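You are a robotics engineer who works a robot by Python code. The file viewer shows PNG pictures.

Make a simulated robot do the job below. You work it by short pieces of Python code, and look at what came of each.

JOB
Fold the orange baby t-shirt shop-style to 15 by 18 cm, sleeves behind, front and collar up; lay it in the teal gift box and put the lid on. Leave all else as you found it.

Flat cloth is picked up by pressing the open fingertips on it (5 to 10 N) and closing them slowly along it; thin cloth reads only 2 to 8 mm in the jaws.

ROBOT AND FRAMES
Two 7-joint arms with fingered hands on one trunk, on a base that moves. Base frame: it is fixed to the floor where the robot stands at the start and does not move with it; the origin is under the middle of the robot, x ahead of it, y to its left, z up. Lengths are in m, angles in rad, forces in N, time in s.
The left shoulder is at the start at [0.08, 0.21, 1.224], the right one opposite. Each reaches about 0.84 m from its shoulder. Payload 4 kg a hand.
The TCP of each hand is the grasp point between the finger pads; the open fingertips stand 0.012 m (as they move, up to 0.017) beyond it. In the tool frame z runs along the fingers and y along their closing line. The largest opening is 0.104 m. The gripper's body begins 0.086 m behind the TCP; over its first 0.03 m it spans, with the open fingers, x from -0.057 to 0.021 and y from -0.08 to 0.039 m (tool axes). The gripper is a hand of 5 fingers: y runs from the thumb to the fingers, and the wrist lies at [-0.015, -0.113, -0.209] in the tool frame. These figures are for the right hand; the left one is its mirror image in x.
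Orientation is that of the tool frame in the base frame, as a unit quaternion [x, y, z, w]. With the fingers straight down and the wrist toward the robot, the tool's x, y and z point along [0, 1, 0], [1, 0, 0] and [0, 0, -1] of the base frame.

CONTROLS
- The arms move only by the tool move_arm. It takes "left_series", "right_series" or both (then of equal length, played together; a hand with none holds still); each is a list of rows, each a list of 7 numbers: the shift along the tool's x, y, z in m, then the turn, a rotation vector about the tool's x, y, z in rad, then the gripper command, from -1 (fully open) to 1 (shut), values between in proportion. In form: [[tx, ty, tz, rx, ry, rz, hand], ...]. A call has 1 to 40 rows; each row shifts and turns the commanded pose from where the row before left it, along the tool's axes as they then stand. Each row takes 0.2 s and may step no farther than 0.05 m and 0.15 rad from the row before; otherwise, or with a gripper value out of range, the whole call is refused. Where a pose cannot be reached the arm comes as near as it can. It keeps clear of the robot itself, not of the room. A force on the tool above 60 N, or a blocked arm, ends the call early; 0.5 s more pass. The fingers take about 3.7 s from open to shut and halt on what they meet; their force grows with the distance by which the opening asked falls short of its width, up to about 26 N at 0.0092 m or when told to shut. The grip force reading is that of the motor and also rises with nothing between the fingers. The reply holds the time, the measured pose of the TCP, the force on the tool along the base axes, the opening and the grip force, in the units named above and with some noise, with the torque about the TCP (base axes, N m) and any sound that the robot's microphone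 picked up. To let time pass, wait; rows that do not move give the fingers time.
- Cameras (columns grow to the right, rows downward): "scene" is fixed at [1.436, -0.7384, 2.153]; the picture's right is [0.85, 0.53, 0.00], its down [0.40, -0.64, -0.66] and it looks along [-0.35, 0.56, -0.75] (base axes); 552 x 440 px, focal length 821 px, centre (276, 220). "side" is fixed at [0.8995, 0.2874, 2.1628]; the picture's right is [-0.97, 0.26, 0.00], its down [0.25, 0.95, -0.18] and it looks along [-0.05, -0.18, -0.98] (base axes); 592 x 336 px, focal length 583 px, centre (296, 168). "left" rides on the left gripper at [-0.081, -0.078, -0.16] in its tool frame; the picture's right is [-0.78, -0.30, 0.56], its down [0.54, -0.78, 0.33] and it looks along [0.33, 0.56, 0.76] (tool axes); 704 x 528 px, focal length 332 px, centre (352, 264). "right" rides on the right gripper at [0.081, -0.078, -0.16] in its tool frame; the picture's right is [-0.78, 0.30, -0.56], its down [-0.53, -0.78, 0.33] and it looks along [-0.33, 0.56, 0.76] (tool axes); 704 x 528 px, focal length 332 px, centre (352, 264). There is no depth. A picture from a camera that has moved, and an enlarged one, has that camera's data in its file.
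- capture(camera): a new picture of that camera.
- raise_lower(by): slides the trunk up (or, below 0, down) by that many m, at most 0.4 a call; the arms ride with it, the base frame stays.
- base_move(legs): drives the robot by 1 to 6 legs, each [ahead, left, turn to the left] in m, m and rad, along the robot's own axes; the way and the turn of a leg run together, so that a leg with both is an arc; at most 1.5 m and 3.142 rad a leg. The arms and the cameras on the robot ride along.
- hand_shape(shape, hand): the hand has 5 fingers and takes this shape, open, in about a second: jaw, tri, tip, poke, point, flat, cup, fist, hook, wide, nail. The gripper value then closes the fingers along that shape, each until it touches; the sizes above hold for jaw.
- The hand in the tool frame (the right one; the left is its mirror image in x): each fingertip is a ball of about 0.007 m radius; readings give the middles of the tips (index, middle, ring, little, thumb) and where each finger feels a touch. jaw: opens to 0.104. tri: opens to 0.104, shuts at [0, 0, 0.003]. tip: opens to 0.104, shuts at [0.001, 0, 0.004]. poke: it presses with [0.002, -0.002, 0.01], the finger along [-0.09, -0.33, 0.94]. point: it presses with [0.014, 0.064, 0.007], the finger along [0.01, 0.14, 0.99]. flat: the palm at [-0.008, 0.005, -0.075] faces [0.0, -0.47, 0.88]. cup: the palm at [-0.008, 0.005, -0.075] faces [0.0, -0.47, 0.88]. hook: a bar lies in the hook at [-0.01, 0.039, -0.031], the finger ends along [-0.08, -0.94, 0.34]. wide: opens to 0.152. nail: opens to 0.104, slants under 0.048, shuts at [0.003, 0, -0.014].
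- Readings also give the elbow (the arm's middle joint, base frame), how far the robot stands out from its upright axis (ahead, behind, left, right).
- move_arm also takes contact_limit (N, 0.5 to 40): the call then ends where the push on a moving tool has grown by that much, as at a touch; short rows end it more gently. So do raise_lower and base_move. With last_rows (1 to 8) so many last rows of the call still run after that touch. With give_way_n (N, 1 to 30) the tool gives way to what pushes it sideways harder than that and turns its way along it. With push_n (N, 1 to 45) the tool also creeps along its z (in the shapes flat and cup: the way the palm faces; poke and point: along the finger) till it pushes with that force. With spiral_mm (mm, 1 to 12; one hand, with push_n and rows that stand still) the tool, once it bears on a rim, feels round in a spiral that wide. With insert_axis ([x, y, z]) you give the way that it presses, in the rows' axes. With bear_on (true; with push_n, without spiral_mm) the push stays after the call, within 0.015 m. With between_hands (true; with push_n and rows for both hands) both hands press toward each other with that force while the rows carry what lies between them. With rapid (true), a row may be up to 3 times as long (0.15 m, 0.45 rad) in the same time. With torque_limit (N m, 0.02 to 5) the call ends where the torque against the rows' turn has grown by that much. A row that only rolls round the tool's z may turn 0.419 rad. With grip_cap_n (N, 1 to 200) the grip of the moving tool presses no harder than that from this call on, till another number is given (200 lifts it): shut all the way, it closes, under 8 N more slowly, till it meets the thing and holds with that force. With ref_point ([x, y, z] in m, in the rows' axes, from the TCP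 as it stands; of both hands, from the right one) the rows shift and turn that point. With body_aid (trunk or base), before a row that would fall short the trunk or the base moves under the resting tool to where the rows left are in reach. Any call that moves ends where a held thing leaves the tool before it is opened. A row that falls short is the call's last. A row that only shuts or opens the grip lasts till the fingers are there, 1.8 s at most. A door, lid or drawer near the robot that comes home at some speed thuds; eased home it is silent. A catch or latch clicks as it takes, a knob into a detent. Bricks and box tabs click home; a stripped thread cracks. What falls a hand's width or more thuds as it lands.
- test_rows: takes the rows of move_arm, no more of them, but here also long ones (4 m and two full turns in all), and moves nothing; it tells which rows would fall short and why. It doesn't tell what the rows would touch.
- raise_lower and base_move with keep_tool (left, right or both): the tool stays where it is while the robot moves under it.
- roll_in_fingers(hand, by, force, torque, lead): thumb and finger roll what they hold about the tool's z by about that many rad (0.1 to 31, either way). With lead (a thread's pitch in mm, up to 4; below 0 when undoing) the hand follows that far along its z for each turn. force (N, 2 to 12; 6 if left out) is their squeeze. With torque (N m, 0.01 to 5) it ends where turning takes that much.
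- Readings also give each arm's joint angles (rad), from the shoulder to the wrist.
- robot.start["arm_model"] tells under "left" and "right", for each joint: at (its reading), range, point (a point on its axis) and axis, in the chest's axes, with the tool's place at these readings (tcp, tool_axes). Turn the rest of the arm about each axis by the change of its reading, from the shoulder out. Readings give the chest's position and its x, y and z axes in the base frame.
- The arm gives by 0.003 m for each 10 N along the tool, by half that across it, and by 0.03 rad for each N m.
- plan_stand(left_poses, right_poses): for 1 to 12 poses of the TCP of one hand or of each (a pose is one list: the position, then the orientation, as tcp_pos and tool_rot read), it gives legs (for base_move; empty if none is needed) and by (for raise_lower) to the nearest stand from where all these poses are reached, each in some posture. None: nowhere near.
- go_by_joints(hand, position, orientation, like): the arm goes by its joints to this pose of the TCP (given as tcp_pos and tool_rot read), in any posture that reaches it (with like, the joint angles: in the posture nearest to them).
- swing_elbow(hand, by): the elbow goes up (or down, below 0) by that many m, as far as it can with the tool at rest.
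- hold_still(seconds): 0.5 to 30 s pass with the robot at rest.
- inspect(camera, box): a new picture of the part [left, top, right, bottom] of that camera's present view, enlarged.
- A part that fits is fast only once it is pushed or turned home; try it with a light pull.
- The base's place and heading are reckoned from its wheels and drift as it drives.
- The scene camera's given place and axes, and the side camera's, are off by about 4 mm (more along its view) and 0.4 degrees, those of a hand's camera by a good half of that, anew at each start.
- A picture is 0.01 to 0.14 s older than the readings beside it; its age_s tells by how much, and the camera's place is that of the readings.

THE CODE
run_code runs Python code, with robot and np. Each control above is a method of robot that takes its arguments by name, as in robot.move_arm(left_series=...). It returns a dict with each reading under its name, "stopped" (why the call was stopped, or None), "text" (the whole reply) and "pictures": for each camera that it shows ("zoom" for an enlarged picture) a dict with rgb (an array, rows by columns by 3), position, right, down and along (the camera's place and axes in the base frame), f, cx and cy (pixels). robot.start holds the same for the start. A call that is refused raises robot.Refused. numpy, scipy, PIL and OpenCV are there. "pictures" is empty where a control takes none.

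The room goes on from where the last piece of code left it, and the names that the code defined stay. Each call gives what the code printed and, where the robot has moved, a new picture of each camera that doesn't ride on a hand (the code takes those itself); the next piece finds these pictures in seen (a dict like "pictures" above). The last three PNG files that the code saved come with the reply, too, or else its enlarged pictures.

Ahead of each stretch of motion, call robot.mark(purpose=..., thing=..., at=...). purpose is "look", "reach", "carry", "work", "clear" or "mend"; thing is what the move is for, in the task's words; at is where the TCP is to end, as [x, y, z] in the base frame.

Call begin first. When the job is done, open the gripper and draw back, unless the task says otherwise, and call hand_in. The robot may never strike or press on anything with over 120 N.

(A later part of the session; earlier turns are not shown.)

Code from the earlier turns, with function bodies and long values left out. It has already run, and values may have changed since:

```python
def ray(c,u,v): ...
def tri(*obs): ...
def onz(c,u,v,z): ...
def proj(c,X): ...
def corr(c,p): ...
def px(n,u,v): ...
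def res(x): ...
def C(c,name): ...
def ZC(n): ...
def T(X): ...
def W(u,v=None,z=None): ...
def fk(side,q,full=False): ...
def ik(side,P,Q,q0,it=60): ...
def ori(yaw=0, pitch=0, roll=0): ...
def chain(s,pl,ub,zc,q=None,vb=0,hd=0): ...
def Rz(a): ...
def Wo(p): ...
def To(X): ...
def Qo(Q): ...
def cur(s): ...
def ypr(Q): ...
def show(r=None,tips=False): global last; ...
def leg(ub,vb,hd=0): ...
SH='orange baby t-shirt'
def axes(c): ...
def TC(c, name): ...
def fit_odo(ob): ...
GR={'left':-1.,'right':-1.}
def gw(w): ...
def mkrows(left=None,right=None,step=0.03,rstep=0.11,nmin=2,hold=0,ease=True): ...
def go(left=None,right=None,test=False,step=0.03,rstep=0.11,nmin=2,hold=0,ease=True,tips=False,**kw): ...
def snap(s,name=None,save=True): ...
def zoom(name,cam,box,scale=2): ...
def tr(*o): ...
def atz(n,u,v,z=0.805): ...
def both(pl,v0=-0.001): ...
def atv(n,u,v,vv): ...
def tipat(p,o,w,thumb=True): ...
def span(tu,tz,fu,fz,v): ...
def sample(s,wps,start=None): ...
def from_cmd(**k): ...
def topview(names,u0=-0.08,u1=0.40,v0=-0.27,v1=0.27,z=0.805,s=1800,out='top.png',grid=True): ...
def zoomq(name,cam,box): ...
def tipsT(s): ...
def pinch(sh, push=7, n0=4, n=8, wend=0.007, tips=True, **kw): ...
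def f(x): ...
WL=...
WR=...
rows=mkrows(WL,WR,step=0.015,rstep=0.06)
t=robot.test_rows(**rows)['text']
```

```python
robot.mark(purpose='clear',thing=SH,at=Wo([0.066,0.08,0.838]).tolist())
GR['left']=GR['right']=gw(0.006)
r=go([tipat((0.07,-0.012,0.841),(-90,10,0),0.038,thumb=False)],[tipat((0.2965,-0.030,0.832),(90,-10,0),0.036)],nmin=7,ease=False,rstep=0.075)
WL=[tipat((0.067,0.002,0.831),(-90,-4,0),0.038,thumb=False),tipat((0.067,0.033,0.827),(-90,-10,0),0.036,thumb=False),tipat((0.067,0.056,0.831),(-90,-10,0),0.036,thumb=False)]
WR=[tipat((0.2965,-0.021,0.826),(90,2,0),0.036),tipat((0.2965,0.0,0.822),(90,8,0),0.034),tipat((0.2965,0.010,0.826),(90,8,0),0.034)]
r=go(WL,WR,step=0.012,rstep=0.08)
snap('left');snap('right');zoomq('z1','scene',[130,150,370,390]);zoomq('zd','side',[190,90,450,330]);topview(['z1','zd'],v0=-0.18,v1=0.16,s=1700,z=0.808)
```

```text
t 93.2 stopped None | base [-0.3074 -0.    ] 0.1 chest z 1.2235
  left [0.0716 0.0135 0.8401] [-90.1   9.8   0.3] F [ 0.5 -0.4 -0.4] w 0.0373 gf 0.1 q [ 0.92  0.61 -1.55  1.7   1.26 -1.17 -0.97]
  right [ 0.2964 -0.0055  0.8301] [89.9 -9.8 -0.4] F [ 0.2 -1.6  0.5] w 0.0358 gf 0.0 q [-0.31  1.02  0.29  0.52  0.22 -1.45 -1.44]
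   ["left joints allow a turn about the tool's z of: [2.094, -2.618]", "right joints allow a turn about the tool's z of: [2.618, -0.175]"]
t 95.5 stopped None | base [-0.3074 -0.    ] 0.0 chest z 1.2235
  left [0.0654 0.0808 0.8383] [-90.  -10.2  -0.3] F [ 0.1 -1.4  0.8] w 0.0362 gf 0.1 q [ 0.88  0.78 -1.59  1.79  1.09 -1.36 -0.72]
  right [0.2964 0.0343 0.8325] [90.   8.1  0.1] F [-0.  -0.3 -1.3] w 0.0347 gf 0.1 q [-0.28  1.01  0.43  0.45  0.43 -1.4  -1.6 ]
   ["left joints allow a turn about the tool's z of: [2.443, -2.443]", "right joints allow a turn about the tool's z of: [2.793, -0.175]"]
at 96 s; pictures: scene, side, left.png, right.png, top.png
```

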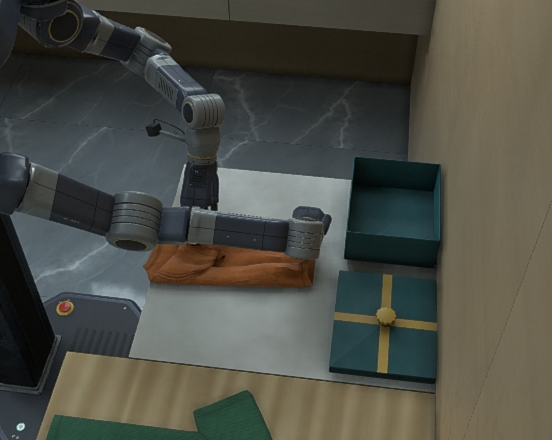

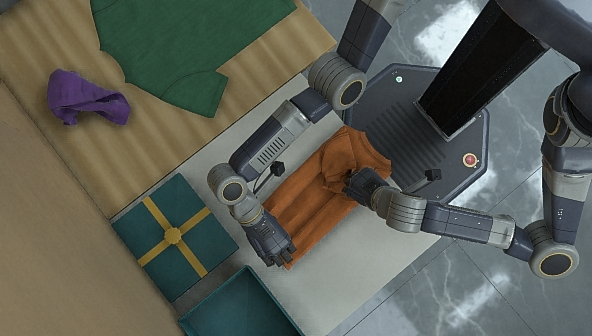

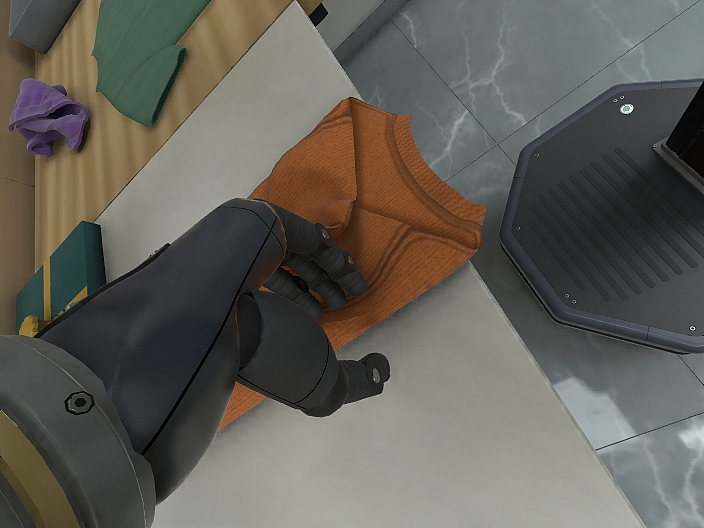

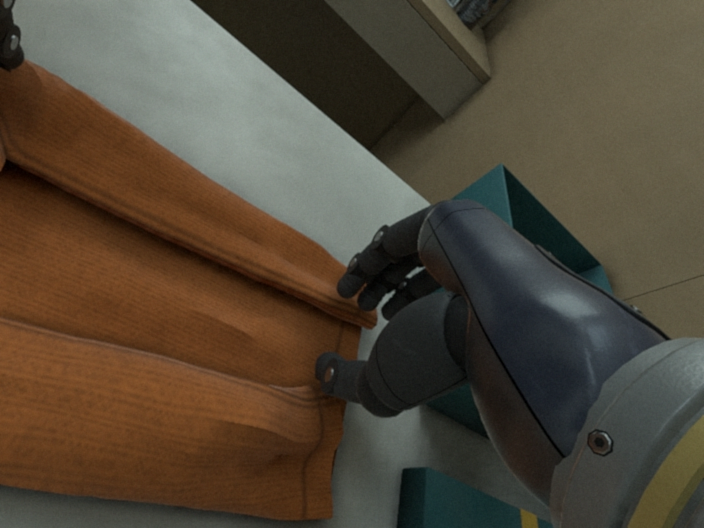

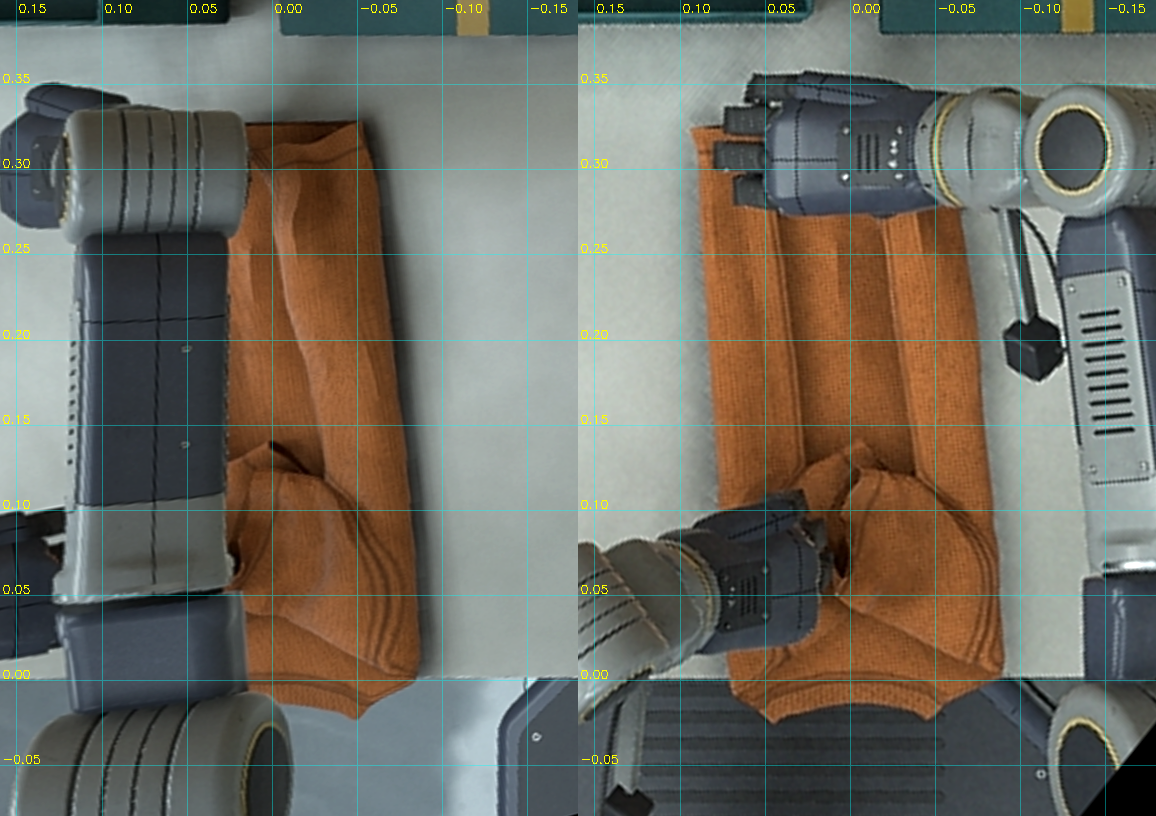

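```python
zoom('zs','scene',[138,225,238,300],2);zoom('zd2','side',[305,120,400,215],2);zoom('zl','left',[240,80,500,320],1)
```

```text
at 96 s; pictures: zs.png, zd2.png, zl.png
```

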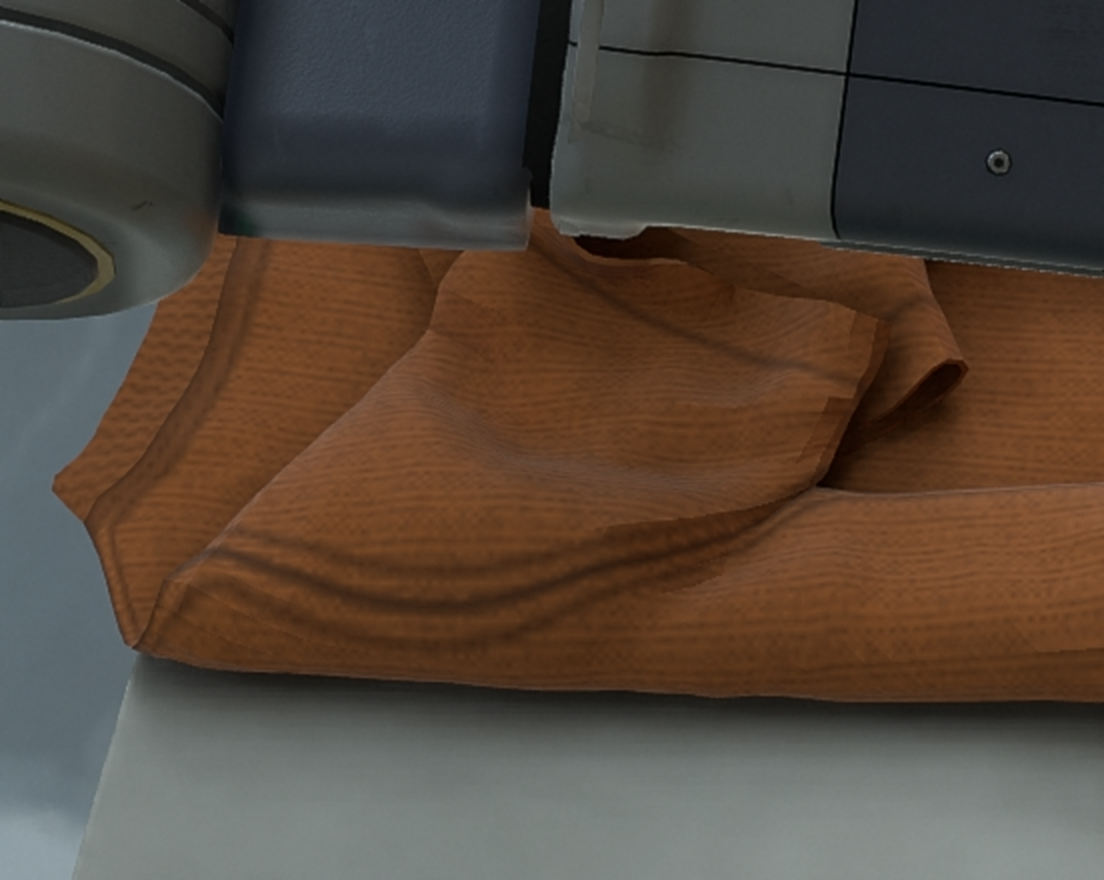

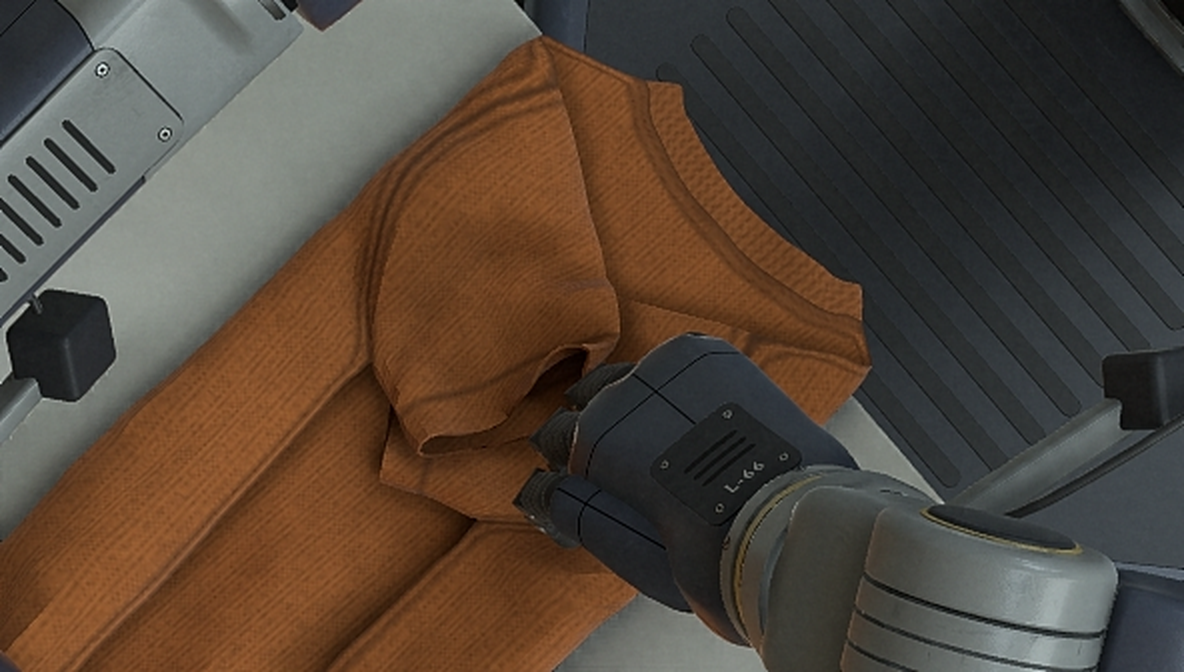

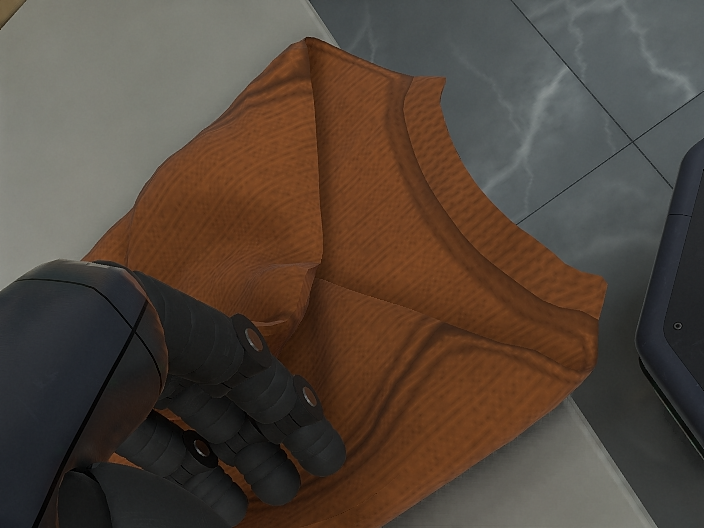

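```python
print('low corner',tr(('zd2',424,452),('zs',882,322)))
print('armpit',tr(('zd2',370,362),('zs',817,487)))
print('shoulder end',tr(('zd2',542,36),('zs',133,649),('zl',307,38)))
print('col',tr(('zd2',681,84),('zs',52,489),('zl',447,78)))
print('colL',tr(('zd2',861,286),('zl',607,280)))
print('shoulder L',tr(('zd2',871,366),('zl',594,370)))
print('kink',tr(('zd2',619,310),('zl',322,265)),tr(('zd2',619,310),('zs',432,325)))
print('top corner',tr(('zd2',612,345),('zl',285,338)),tr(('zd2',600,347),('zl',255,325)),tr(('zd2',600,347),('zs',535,208)))
print('top edge',tr(('zd2',540,365),('zs',620,262)),tr(('zd2',497,420),('zs',735,290)))
print('seam',tr(('zd2',556,88),('zs',205,550)))
```

```text
low corner (array([ 0.1265, -0.0023,  0.8233]), [0.0002, 0.0002])
armpit (array([ 0.1203, -0.0375,  0.8169]), [0.0002, 0.0002])
shoulder end (array([ 0.0037, -0.0885,  0.8141]), [0.0006, 0.0015, 0.0013])
col (array([-0.0254, -0.0461,  0.801 ]), [0.001, 0.0006, 0.0007])
colL (array([-0.0289,  0.0444,  0.7948]), [0.0001, 0.0001])
shoulder L (array([-0.0119,  0.0676,  0.8018]), [0.0001, 0.0001])
kink (array([ 0.0415, -0.0016,  0.8171]), [0.0042, 0.0042]) (array([ 0.0401, -0.0002,  0.8047]), [0.0021, 0.0021])
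top corner (array([0.0572, 0.0109, 0.8231]), [0.0024, 0.0024]) (array([0.0614, 0.0084, 0.8331]), [0.0006, 0.0006]) (array([0.0599, 0.0079, 0.8335]), [0.0012, 0.0012])
top edge (array([ 0.078 , -0.0002,  0.8302]), [0.0016, 0.0016]) (array([0.0987, 0.0041, 0.8199]), [0.0019, 0.0019])
seam (array([ 0.0127, -0.0701,  0.8209]), [0.0006, 0.0006])
at 96 s; pictures: none, as the robot has not moved
```

```python
g=gw(0.03)
WL=[((0.064,0.06,0.858),(-90,-6,0),g),((0.063,0.015,0.856),(-90,-2,0),g),((0.063,0.008,0.829),(-90,-2,0),g)]
WR=[((0.293,0.015,0.858),(68,4,4),gw(0.034)),((0.293,-0.025,0.865),(25,0,13),gw(0.034)),((0.300,-0.033,0.855),(8,0,17),gw(0.034))]
rows=mkrows(WL,WR,step=0.025,rstep=0.12);t=robot.test_rows(**rows)['text'];print(t.split('\n')[0])
if t.startswith('every row'):
    robot.mark(purpose='mend',thing=SH,at=Wo([0.063,0.055,0.83]).tolist())
    r=go(WL,WR,step=0.025,rstep=0.12)
    zoom('zl','left',[240,200,500,420],1);zoom('zs','scene',[138,215,238,300],1);print(tipsT('left'))
else: print(t)
```

```text
every row is in reach
t 98.9 stopped None | base [-0.3074 -0.    ] 0.1 chest z 1.2236
  left [0.0635 0.0072 0.8287] [-89.9  -1.8   0.2] F [-0.1 -0.5  1. ] w 0.0304 gf 0.1 q [ 0.74  0.67 -1.54  1.71  1.07 -1.22 -0.71]
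  right [ 0.2993 -0.033   0.8551] [ 7.8  0.2 16.8] F [-0.4 -0.2 -1.2] w 0.0347 gf 0.0 q [-0.59  0.62  0.64  1.27  0.   -1.18 -0.1 ]
   ["left joints allow a turn about the tool's z of: [1.745, -2.094]", "right joints allow a turn about the tool's z of: [1.92, -1.571]"]
[[ 0.0572 -0.0148  0.824 ]
 [ 0.0754 -0.0138  0.8236]
 [ 0.091  -0.0166  0.8278]
 [ 0.1067 -0.0182  0.8395]
 [ 0.0636  0.0303  0.8268]]
at 99 s; pictures: scene, side, zl.png, zs.png
```

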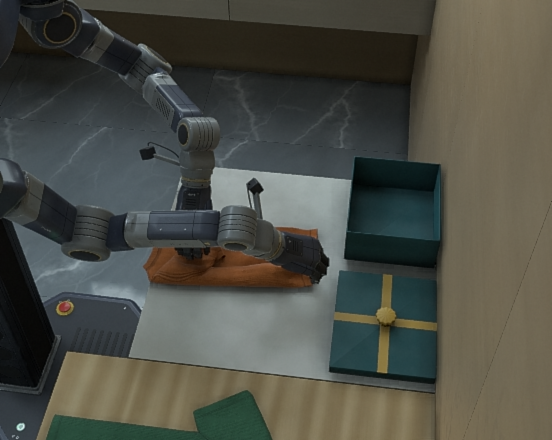

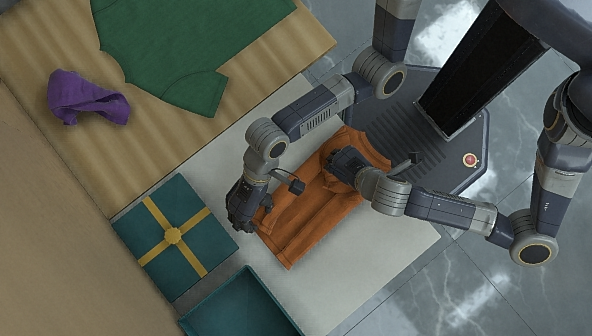

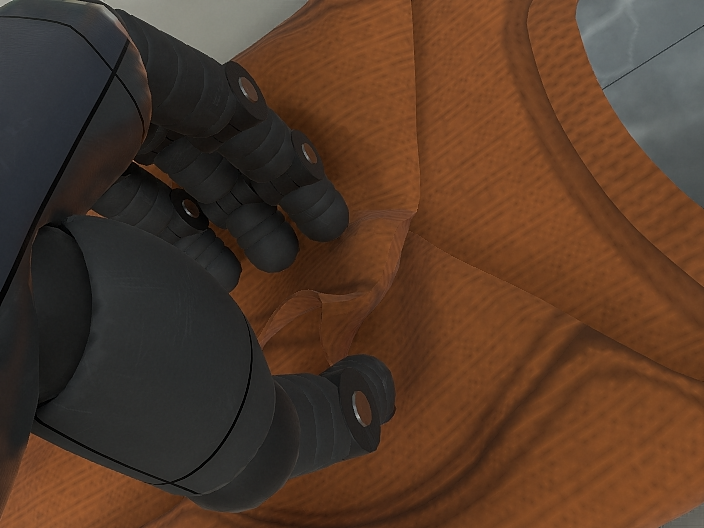

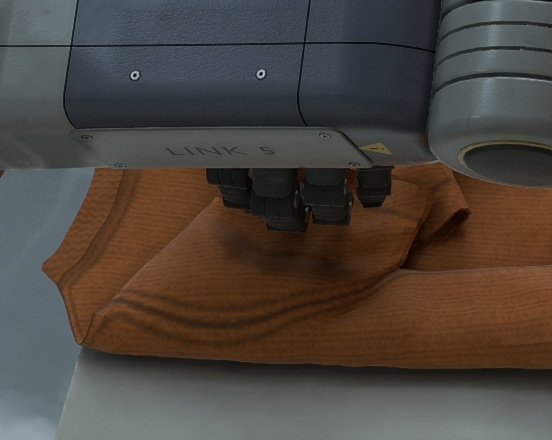

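```python
r=go([((0.0635,0.008,0.825),(-90,-2,0),gw(0.024)),((0.0635,0.009,0.825),(-90,-2,0),1.0)],None,nmin=7,ease=False,step=0.001,hold=2,tips=True)
zoom('zl','left',[240,200,500,420],1)
r=go([((0.064,0.025,0.831),(-90,6,0)),((0.064,0.048,0.829),(-90,14,0))],None,step=0.008,tips=True)
snap('left');zoomq('z1','scene',[130,150,370,390]);zoomq('zd','side',[190,90,450,330]);topview(['z1','zd'],v0=-0.18,v1=0.16,s=1700,z=0.808)
```

```text
t 101.4 stopped None | base [-0.3074 -0.    ] 0.1 chest z 1.2236
  left [0.0633 0.0091 0.8256] [-89.9  -1.8   0.2] F [-0.5 -0.6  0.5] w 0.0085 gf 26.2 q [ 0.75  0.67 -1.55  1.71  1.06 -1.22 -0.73]
      [[-0.0074, 0.0128, 0.0045], [0.011, 0.0083, 0.0017], [0.0286, 0.0075, -0.0003], [0.0426, 0.0098, -0.0122], [-0.0004, 0.0007, -0.0014]]
  right [ 0.299  -0.033   0.8551] [ 7.9  0.  16.8] F [-0.4  0.1 -1.1] w 0.0347 gf 0.0 q [-0.59  0.62  0.64  1.27  0.   -1.18 -0.11]
      [[0.0055, 0.0245, 0.0038], [-0.0108, 0.0241, 0.0039], [-0.0281, 0.025, 0.0009], [-0.0434, 0.0261, -0.0124], [0.0, -0.0249, 0.0025]]
   ['left_mean force: [-0.25, -0.97, 0.6]', 'right_mean force: [-0.35, -0.17, -1.09]', "left joints allow a turn about the tool's z of: [1.745, -2.094]"]
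t 103.4 stopped None | base [-0.3074 -0.    ] 0.0 chest z 1.2235
  left [0.0641 0.0483 0.8289] [-89.8  13.9  -0.2] F [-0.9 -0.8 -1.7] w 0.0031 gf 26.6 q [ 1.15  0.57 -1.63  1.68  1.36 -1.21 -1.17]
      [[-0.0089, 0.0121, 0.0052], [0.0105, 0.0078, 0.0035], [0.0279, 0.0054, 0.0], [0.0435, 0.0071, -0.013], [-0.0028, 0.002, -0.0017]]
  right [ 0.299  -0.0328  0.8551] [ 7.9  0.  16.8] F [-0.3  0.  -0.9] w 0.0347 gf 0.0 q [-0.59  0.62  0.64  1.27  0.   -1.18 -0.11]
      [[0.0055, 0.0245, 0.0038], [-0.0108, 0.0241, 0.0039], [-0.0281, 0.025, 0.0009], [-0.0434, 0.0261, -0.0124], [0.0, -0.0249, 0.0025]]
   ["left joints allow a turn about the tool's z of: [2.793, -3.84]"]
at 103 s; pictures: scene, side, zl.png, left.png, top.png
```

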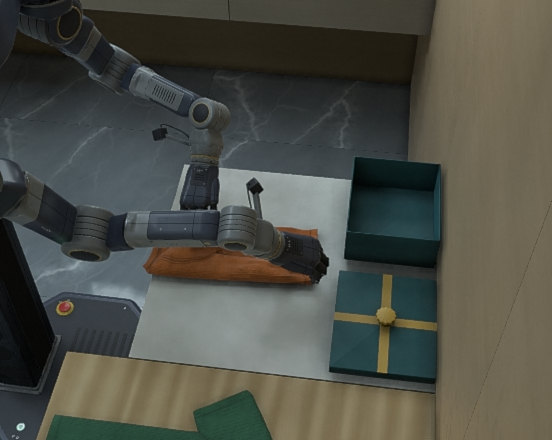

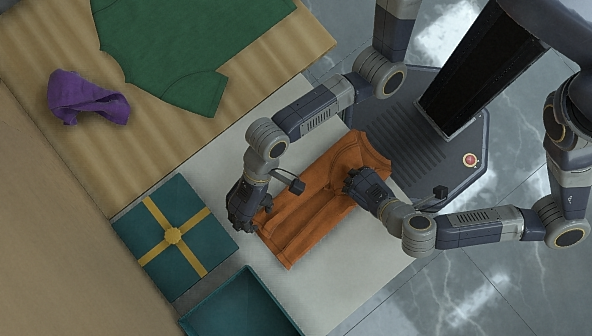

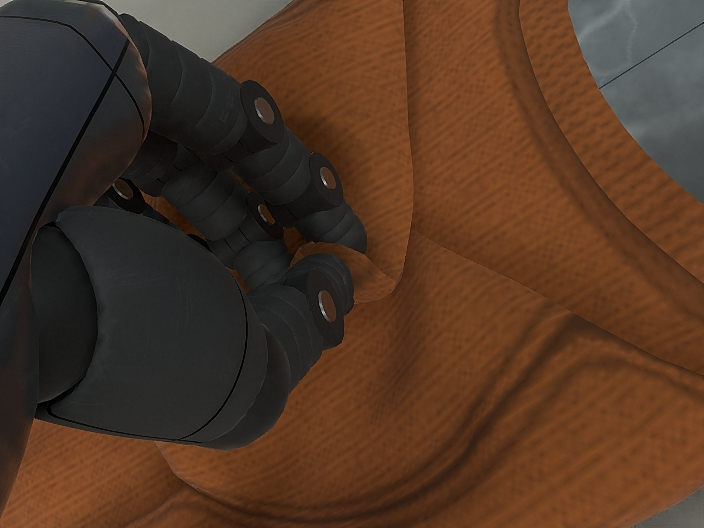

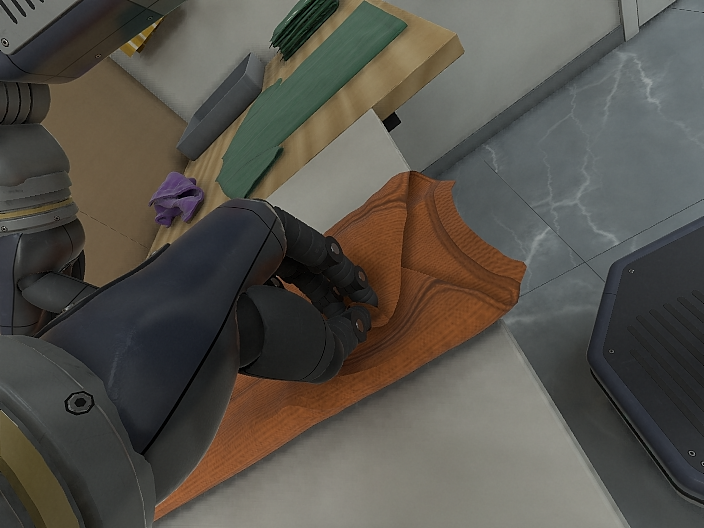

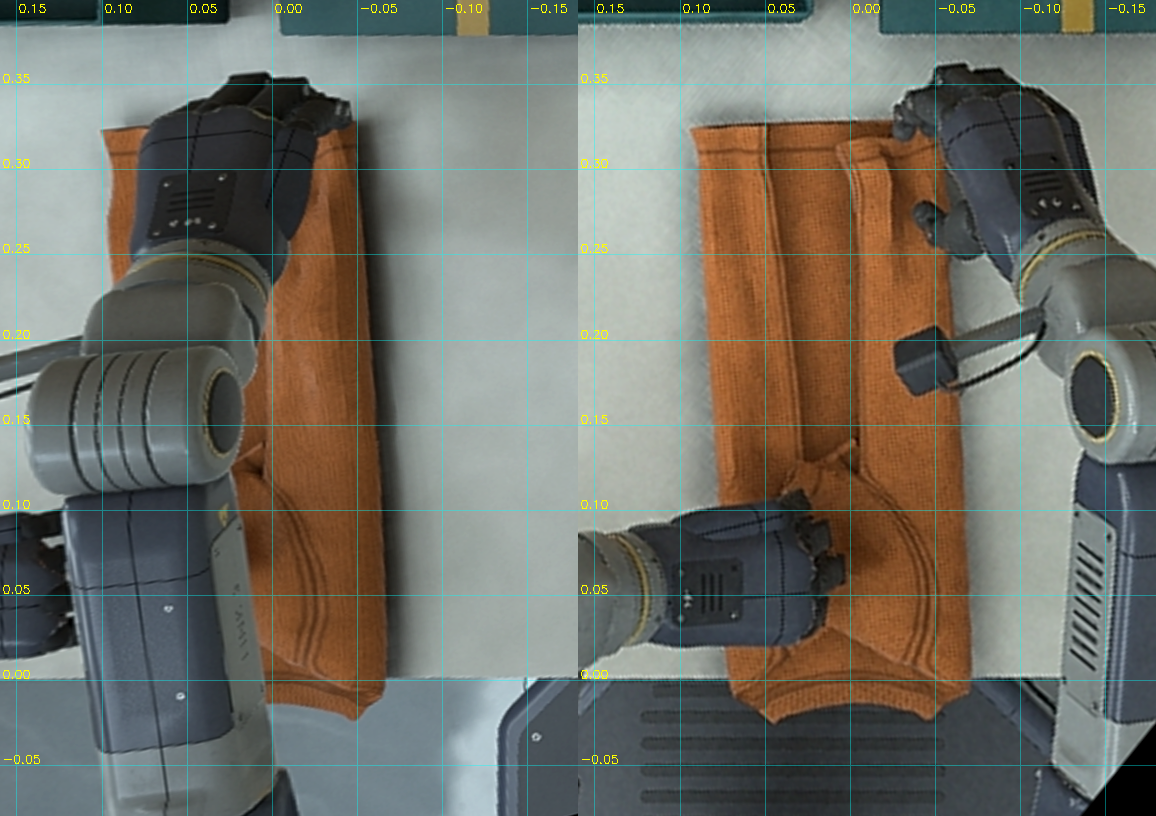

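```python
robot.mark(purpose='clear',thing=SH,at=Wo([0.066,0.09,0.84]).tolist())
GR['left']=gw(0.008)
r=go([tipat((0.064,0.038,0.8235),(-90,4,0),0.012,thumb=False),tipat((0.064,0.039,0.822),(-90,-8,0),0.034,thumb=False)],None,nmin=7,ease=False,rstep=0.075)
zoomq('zd','side',[190,90,450,330]);topview(['zd'],v0=-0.18,v1=0.16,s=1700,z=0.808,out='top1.png')
r=go([tipat((0.064,0.048,0.826),(-90,-8,0),0.034,thumb=False),tipat((0.066,0.072,0.829),(-90,-8,0),0.034,thumb=False)],None,step=0.012)
snap('left');zoomq('z1','scene',[130,150,370,390]);zoomq('zd','side',[190,90,450,330]);topview(['z1','zd'],v0=-0.18,v1=0.16,s=1700,z=0.808)
```

```text
t 105.3 stopped None | base [-0.3074 -0.    ] 0.1 chest z 1.2231
  left [0.0647 0.0622 0.8281] [-90.1  -8.1  -0.1] F [ 0.9  0.3 -1. ] w 0.0315 gf 0.0 q [ 0.86  0.74 -1.6   1.76  1.08 -1.3  -0.73]
  right [ 0.2992 -0.033   0.855 ] [ 7.9  0.  16.8] F [ 0.1 -0.4 -1.4] w 0.0347 gf 0.2 q [-0.61  0.63  0.67  1.27 -0.01 -1.18 -0.12]
   ["left joints allow a turn about the tool's z of: [2.094, -2.269]"]
t 106.8 stopped None | base [-0.3074 -0.    ] 0.0 chest z 1.2232
  left [0.0651 0.0959 0.8351] [-90.1  -8.   -0.1] F [ 0.3 -1.7  1.5] w 0.0317 gf 0.1 q [ 0.98  0.76 -1.62  1.79  1.13 -1.34 -0.81]
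  right [ 0.299  -0.0328  0.8551] [ 7.9  0.  16.8] F [ 0.1 -0.3 -1.3] w 0.0347 gf 0.0 q [-0.61  0.63  0.67  1.27 -0.01 -1.18 -0.12]
   ["left joints allow a turn about the tool's z of: [2.793, -2.967]"]
at 107 s; pictures: scene, side, top1.png, left.png, top.png
```

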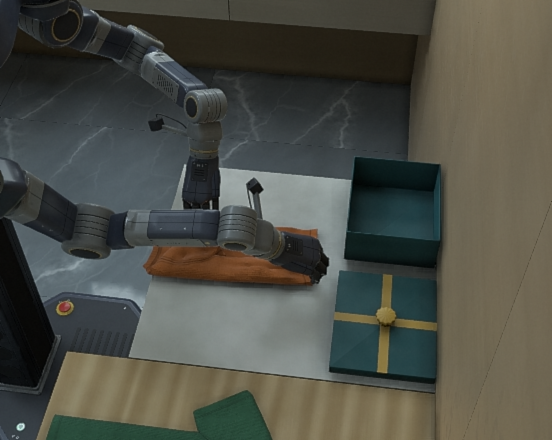

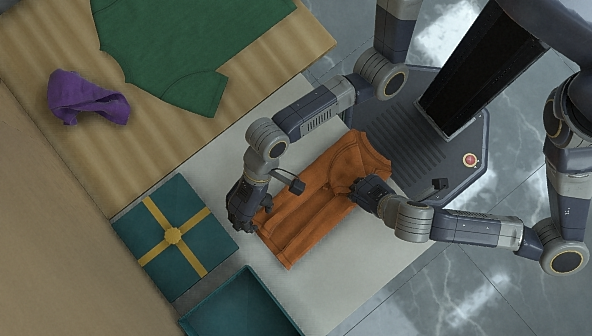

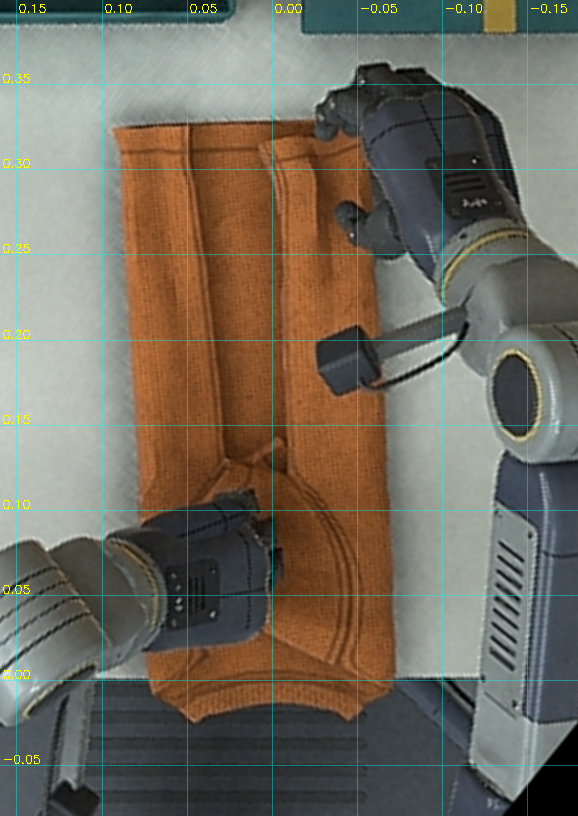

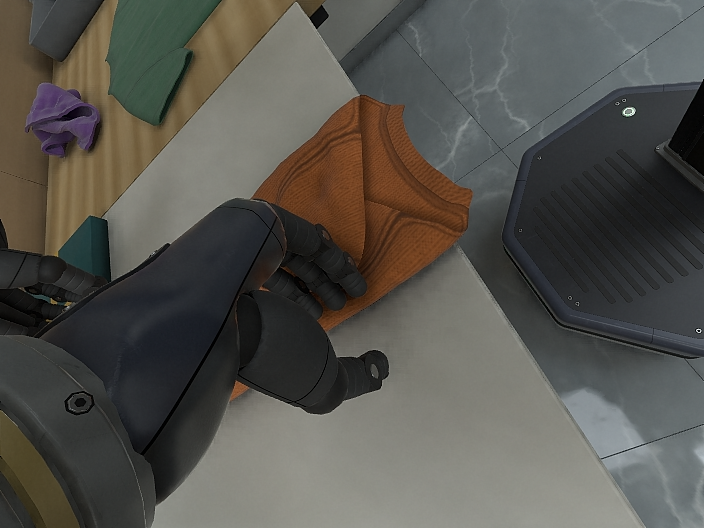

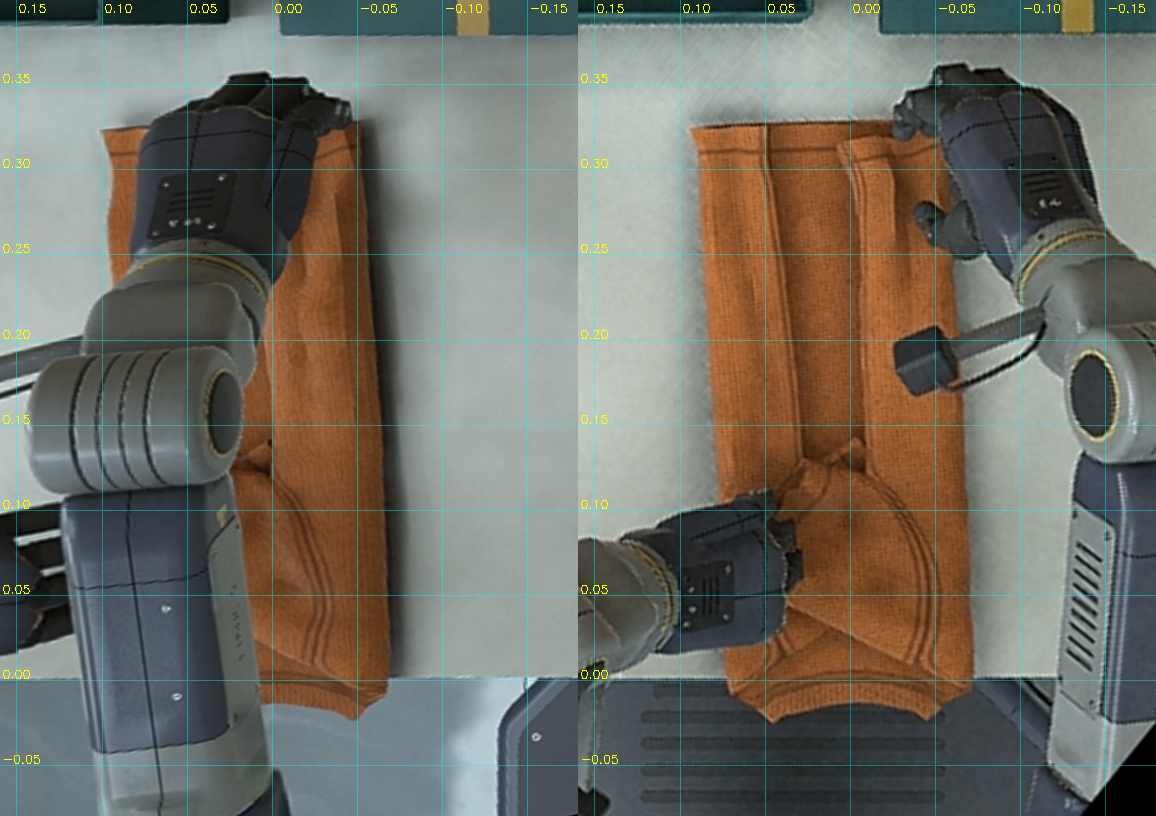

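```python
g=gw(0.036)
WL=[((0.085,0.105,0.862),(-80,-4,-2),g),((0.22,0.11,0.872),(-35,0,-11),g),((0.29,0.075,0.86),(-10,2,-16),g),((0.302,0.0645,0.838),(-5,3,-17),g)]
WR=[((0.2992,-0.033,0.855),(8,0,17),g),((0.300,-0.033,0.854),(9,1,17),g),((0.302,-0.032,0.848),(10,2,17),g),((0.303,-0.0315,0.838),(11,3,17),g)]
def sy(u,z,p,roll=17,yaw=8):
    c=0.05*u;return ((u-0.002,c+0.048,z),(3-yaw,p,-roll)),((u+0.002,c-0.048,z),(3+yaw,p,roll))
arc=[sy(0.28,0.82,3),sy(0.26,0.86,6),sy(0.215,0.903,12),sy(0.155,0.918,18),sy(0.10,0.90,25),sy(0.04,0.85,32),sy(-0.02,0.85,5)]
rows=mkrows(WL+[a[0] for a in arc],WR+[a[1] for a in arc],step=0.04,rstep=0.14);print(len(rows['left_series']),robot.test_rows(**rows)['text'])
```

```text
27 every row is in reach
left fingertips at the last pose, as now bent (base frame): [[0.641, 0.082, 0.85], [0.636, 0.097, 0.846], [0.632, 0.114, 0.845], [0.627, 0.131, 0.852], [0.593, 0.071, 0.845]]
right fingertips at the last pose, as now bent (base frame): [[0.675, 0.014, 0.85], [0.685, 0.001, 0.845], [0.696, -0.012, 0.843], [0.707, -0.027, 0.851], [0.639, -0.019, 0.845]]
at 107 s; pictures: scene, side
```

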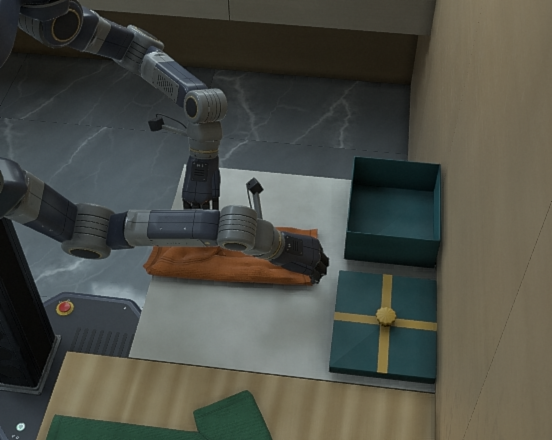

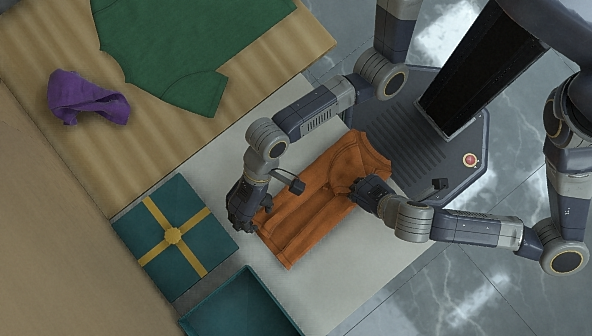

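```python
robot.mark(purpose='reach',thing=SH,at=Wo([0.302,0.0645,0.817]).tolist())
r=go(WL,WR,step=0.032,rstep=0.12)
print(tipsT('left'));print(tipsT('right'))
snap('left');snap('right');zoomq('z1','scene',[130,150,370,390]);zoomq('zd','side',[190,90,450,330]);topview(['z1','zd'],v0=-0.18,v1=0.16,s=1700,z=0.808)
```

```text
t 110.9 stopped None | base [-0.3074 -0.    ] 0.0 chest z 1.2235
  left [0.3026 0.0645 0.8383] [ -5.1   2.9 -16.7] F [ 0.2 -0.2 -0.5] w 0.034 gf 0.1 q [ 0.49  0.73 -1.13  1.3   0.53 -0.9   0.61]
  right [ 0.3033 -0.0313  0.8383] [11.2  2.8 16.9] F [-1.5 -1.2 -1.1] w 0.0362 gf 0.1 q [-0.59  0.6   0.67  1.23  0.08 -1.1  -0.22]
   ["left joints allow a turn about the tool's z of: [1.571, -1.92]", "right joints allow a turn about the tool's z of: [1.92, -1.396]"]
[[0.3268 0.055  0.8372]
 [0.3275 0.0718 0.8327]
 [0.3323 0.0889 0.8314]
 [0.3338 0.1063 0.8385]
 [0.2777 0.066  0.8347]]
[[ 0.3265 -0.0195  0.838 ]
 [ 0.3295 -0.0355  0.832 ]
 [ 0.3334 -0.0525  0.8305]
 [ 0.3387 -0.0699  0.8391]
 [ 0.2785 -0.0351  0.8335]]
at 111 s; pictures: scene, side, left.png, right.png, top.png
```

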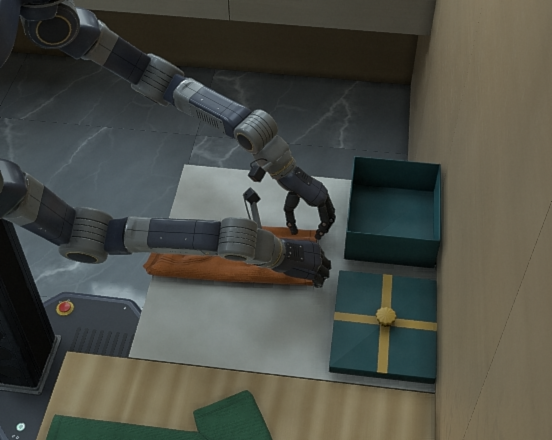

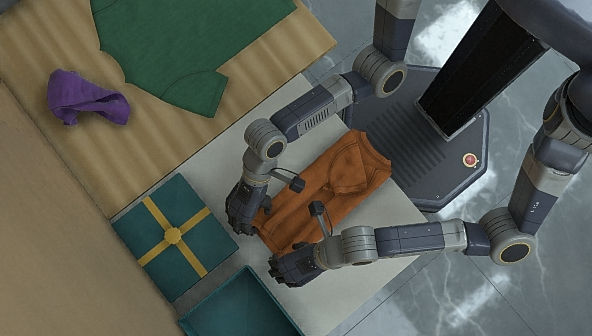

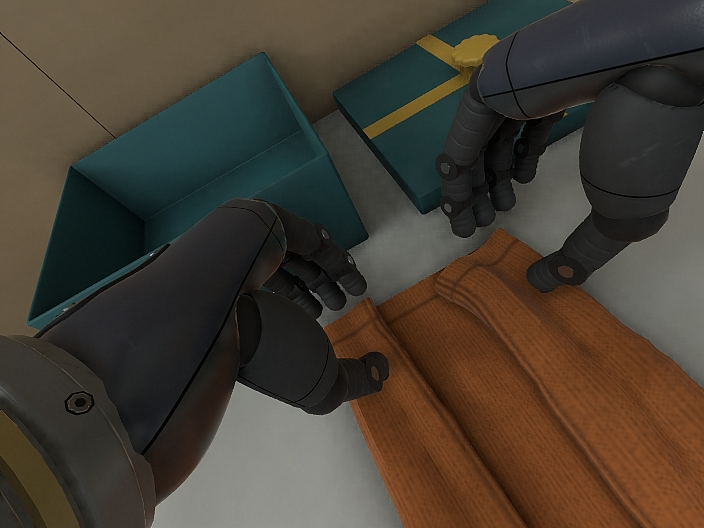

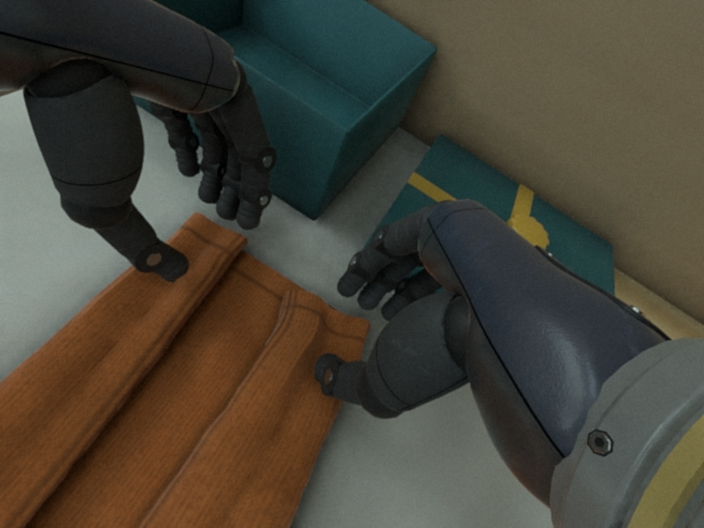

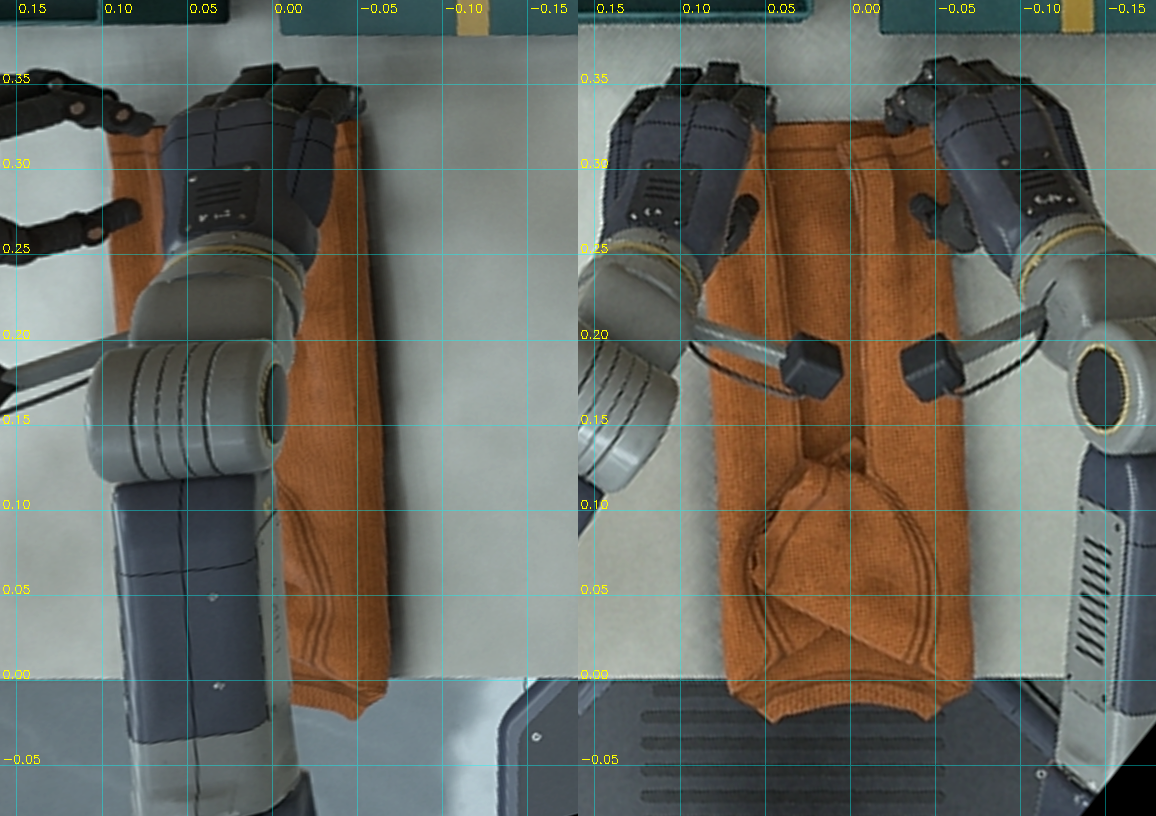

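```python
print(tr(('left',322,328),('right',196,213)),tr(('left',499,227),('right',369,321)),tr(('left',369,297),('right',248,239)),tr(('left',436,277),('right',291,291)),tr(('left',455,265),('right',318,306)),sep='\n')
```

```text
(array([0.3222, 0.0893, 0.82  ]), [0.0009, 0.0009])
(array([ 0.3283, -0.0454,  0.8163]), [0.0004, 0.0004])
(array([0.3273, 0.0523, 0.8192]), [0.0001, 0.0001])
(array([0.3146, 0.0082, 0.8194]), [0.0018, 0.0018])
(array([ 0.3264, -0.0109,  0.8002]), [0.0016, 0.0016])
at 111 s; pictures: none, as the robot has not moved
```

```python
go([((0.2985,0.063,0.824),(-5,3,-17))],[((0.2975,-0.0315,0.824),(11,3,17))])
r=pinch({'left':-1.6,'right':-1.6},push=8,n0=5,n=9,wend=0.01)
snap('left');snap('right');zoomq('z1','scene',[130,150,370,390]);zoomq('zd','side',[190,90,450,330]);topview(['z1','zd'],v0=-0.18,v1=0.16,s=1700,z=0.808)
print(tipsT('left'));print(tipsT('right'))
```

```text
t 111.6 stopped None | base [-0.3074 -0.    ] 0.0 chest z 1.2235
  left [0.2987 0.063  0.8243] [ -5.1   3.4 -17.2] F [ 0.8 -0.4 -0.9] w 0.034 gf 0.0 q [ 0.5   0.69 -1.14  1.28  0.51 -0.85  0.6 ]
  right [ 0.2986 -0.0313  0.8242] [10.7  3.3 16.9] F [ 0.9 -0.4 -0.7] w 0.0362 gf 0.0 q [-0.6   0.57  0.67  1.23  0.09 -1.05 -0.22]
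   ["left joints allow a turn about the tool's z of: [1.571, -1.92]", "right joints allow a turn about the tool's z of: [1.92, -1.396]"]
t 115.3 stopped None | base [-0.3074 -0.    ] 0.1 chest z 1.2236
  left [0.2805 0.0606 0.8161] [ -4.9   4.  -16.9] F [ 2.9 -0.9  8.5] w 0.0068 gf 25.5 q [ 0.54  0.62 -1.15  1.34  0.44 -0.85  0.61]
      [[-0.0063, 0.0108, 0.0032], [0.0108, 0.0094, 0.0032], [0.0267, 0.0077, 0.0003], [0.0431, 0.0088, -0.0123], [-0.0011, 0.0055, -0.0025]]
  right [ 0.2807 -0.0308  0.8162] [10.8  3.9 16.9] F [ 5.3 -0.6  8.9] w 0.005 gf 26.4 q [-0.64  0.5   0.67  1.29  0.12 -1.03 -0.2 ]
      [[0.0045, 0.0109, 0.0043], [-0.0107, 0.0088, 0.0029], [-0.0265, 0.0059, -0.0003], [-0.0435, 0.0073, -0.0124], [-0.0007, 0.0013, -0.0013]]
   ['left_mean force: [3.59, -0.23, 9.22]', 'left_touch: [-, -, [0.0311, 0.0056, 0.0077], -, -]', 'right_mean force: [4.92, 1.66, 8.9]', 'right_touch: [-, -, [-0.0305, 0.0042, 0.0079], -, -]', "left joints allow a turn about the tool's z of: [1.745, -2.094]", "right joints allow a turn about the tool's z of: [2.094, -1.571]"]
[[0.2908 0.0527 0.8156]
 [0.2911 0.0691 0.8106]
 [0.2909 0.0852 0.8086]
 [0.2932 0.1045 0.8159]
 [0.2858 0.0598 0.8192]]
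[[ 0.2905 -0.0233  0.8141]
 [ 0.2915 -0.0383  0.8109]
 [ 0.2918 -0.0546  0.8092]
 [ 0.2964 -0.0739  0.8159]
 [ 0.2821 -0.0316  0.8173]]
at 115 s; pictures: scene, side, left.png, right.png, top.png
```

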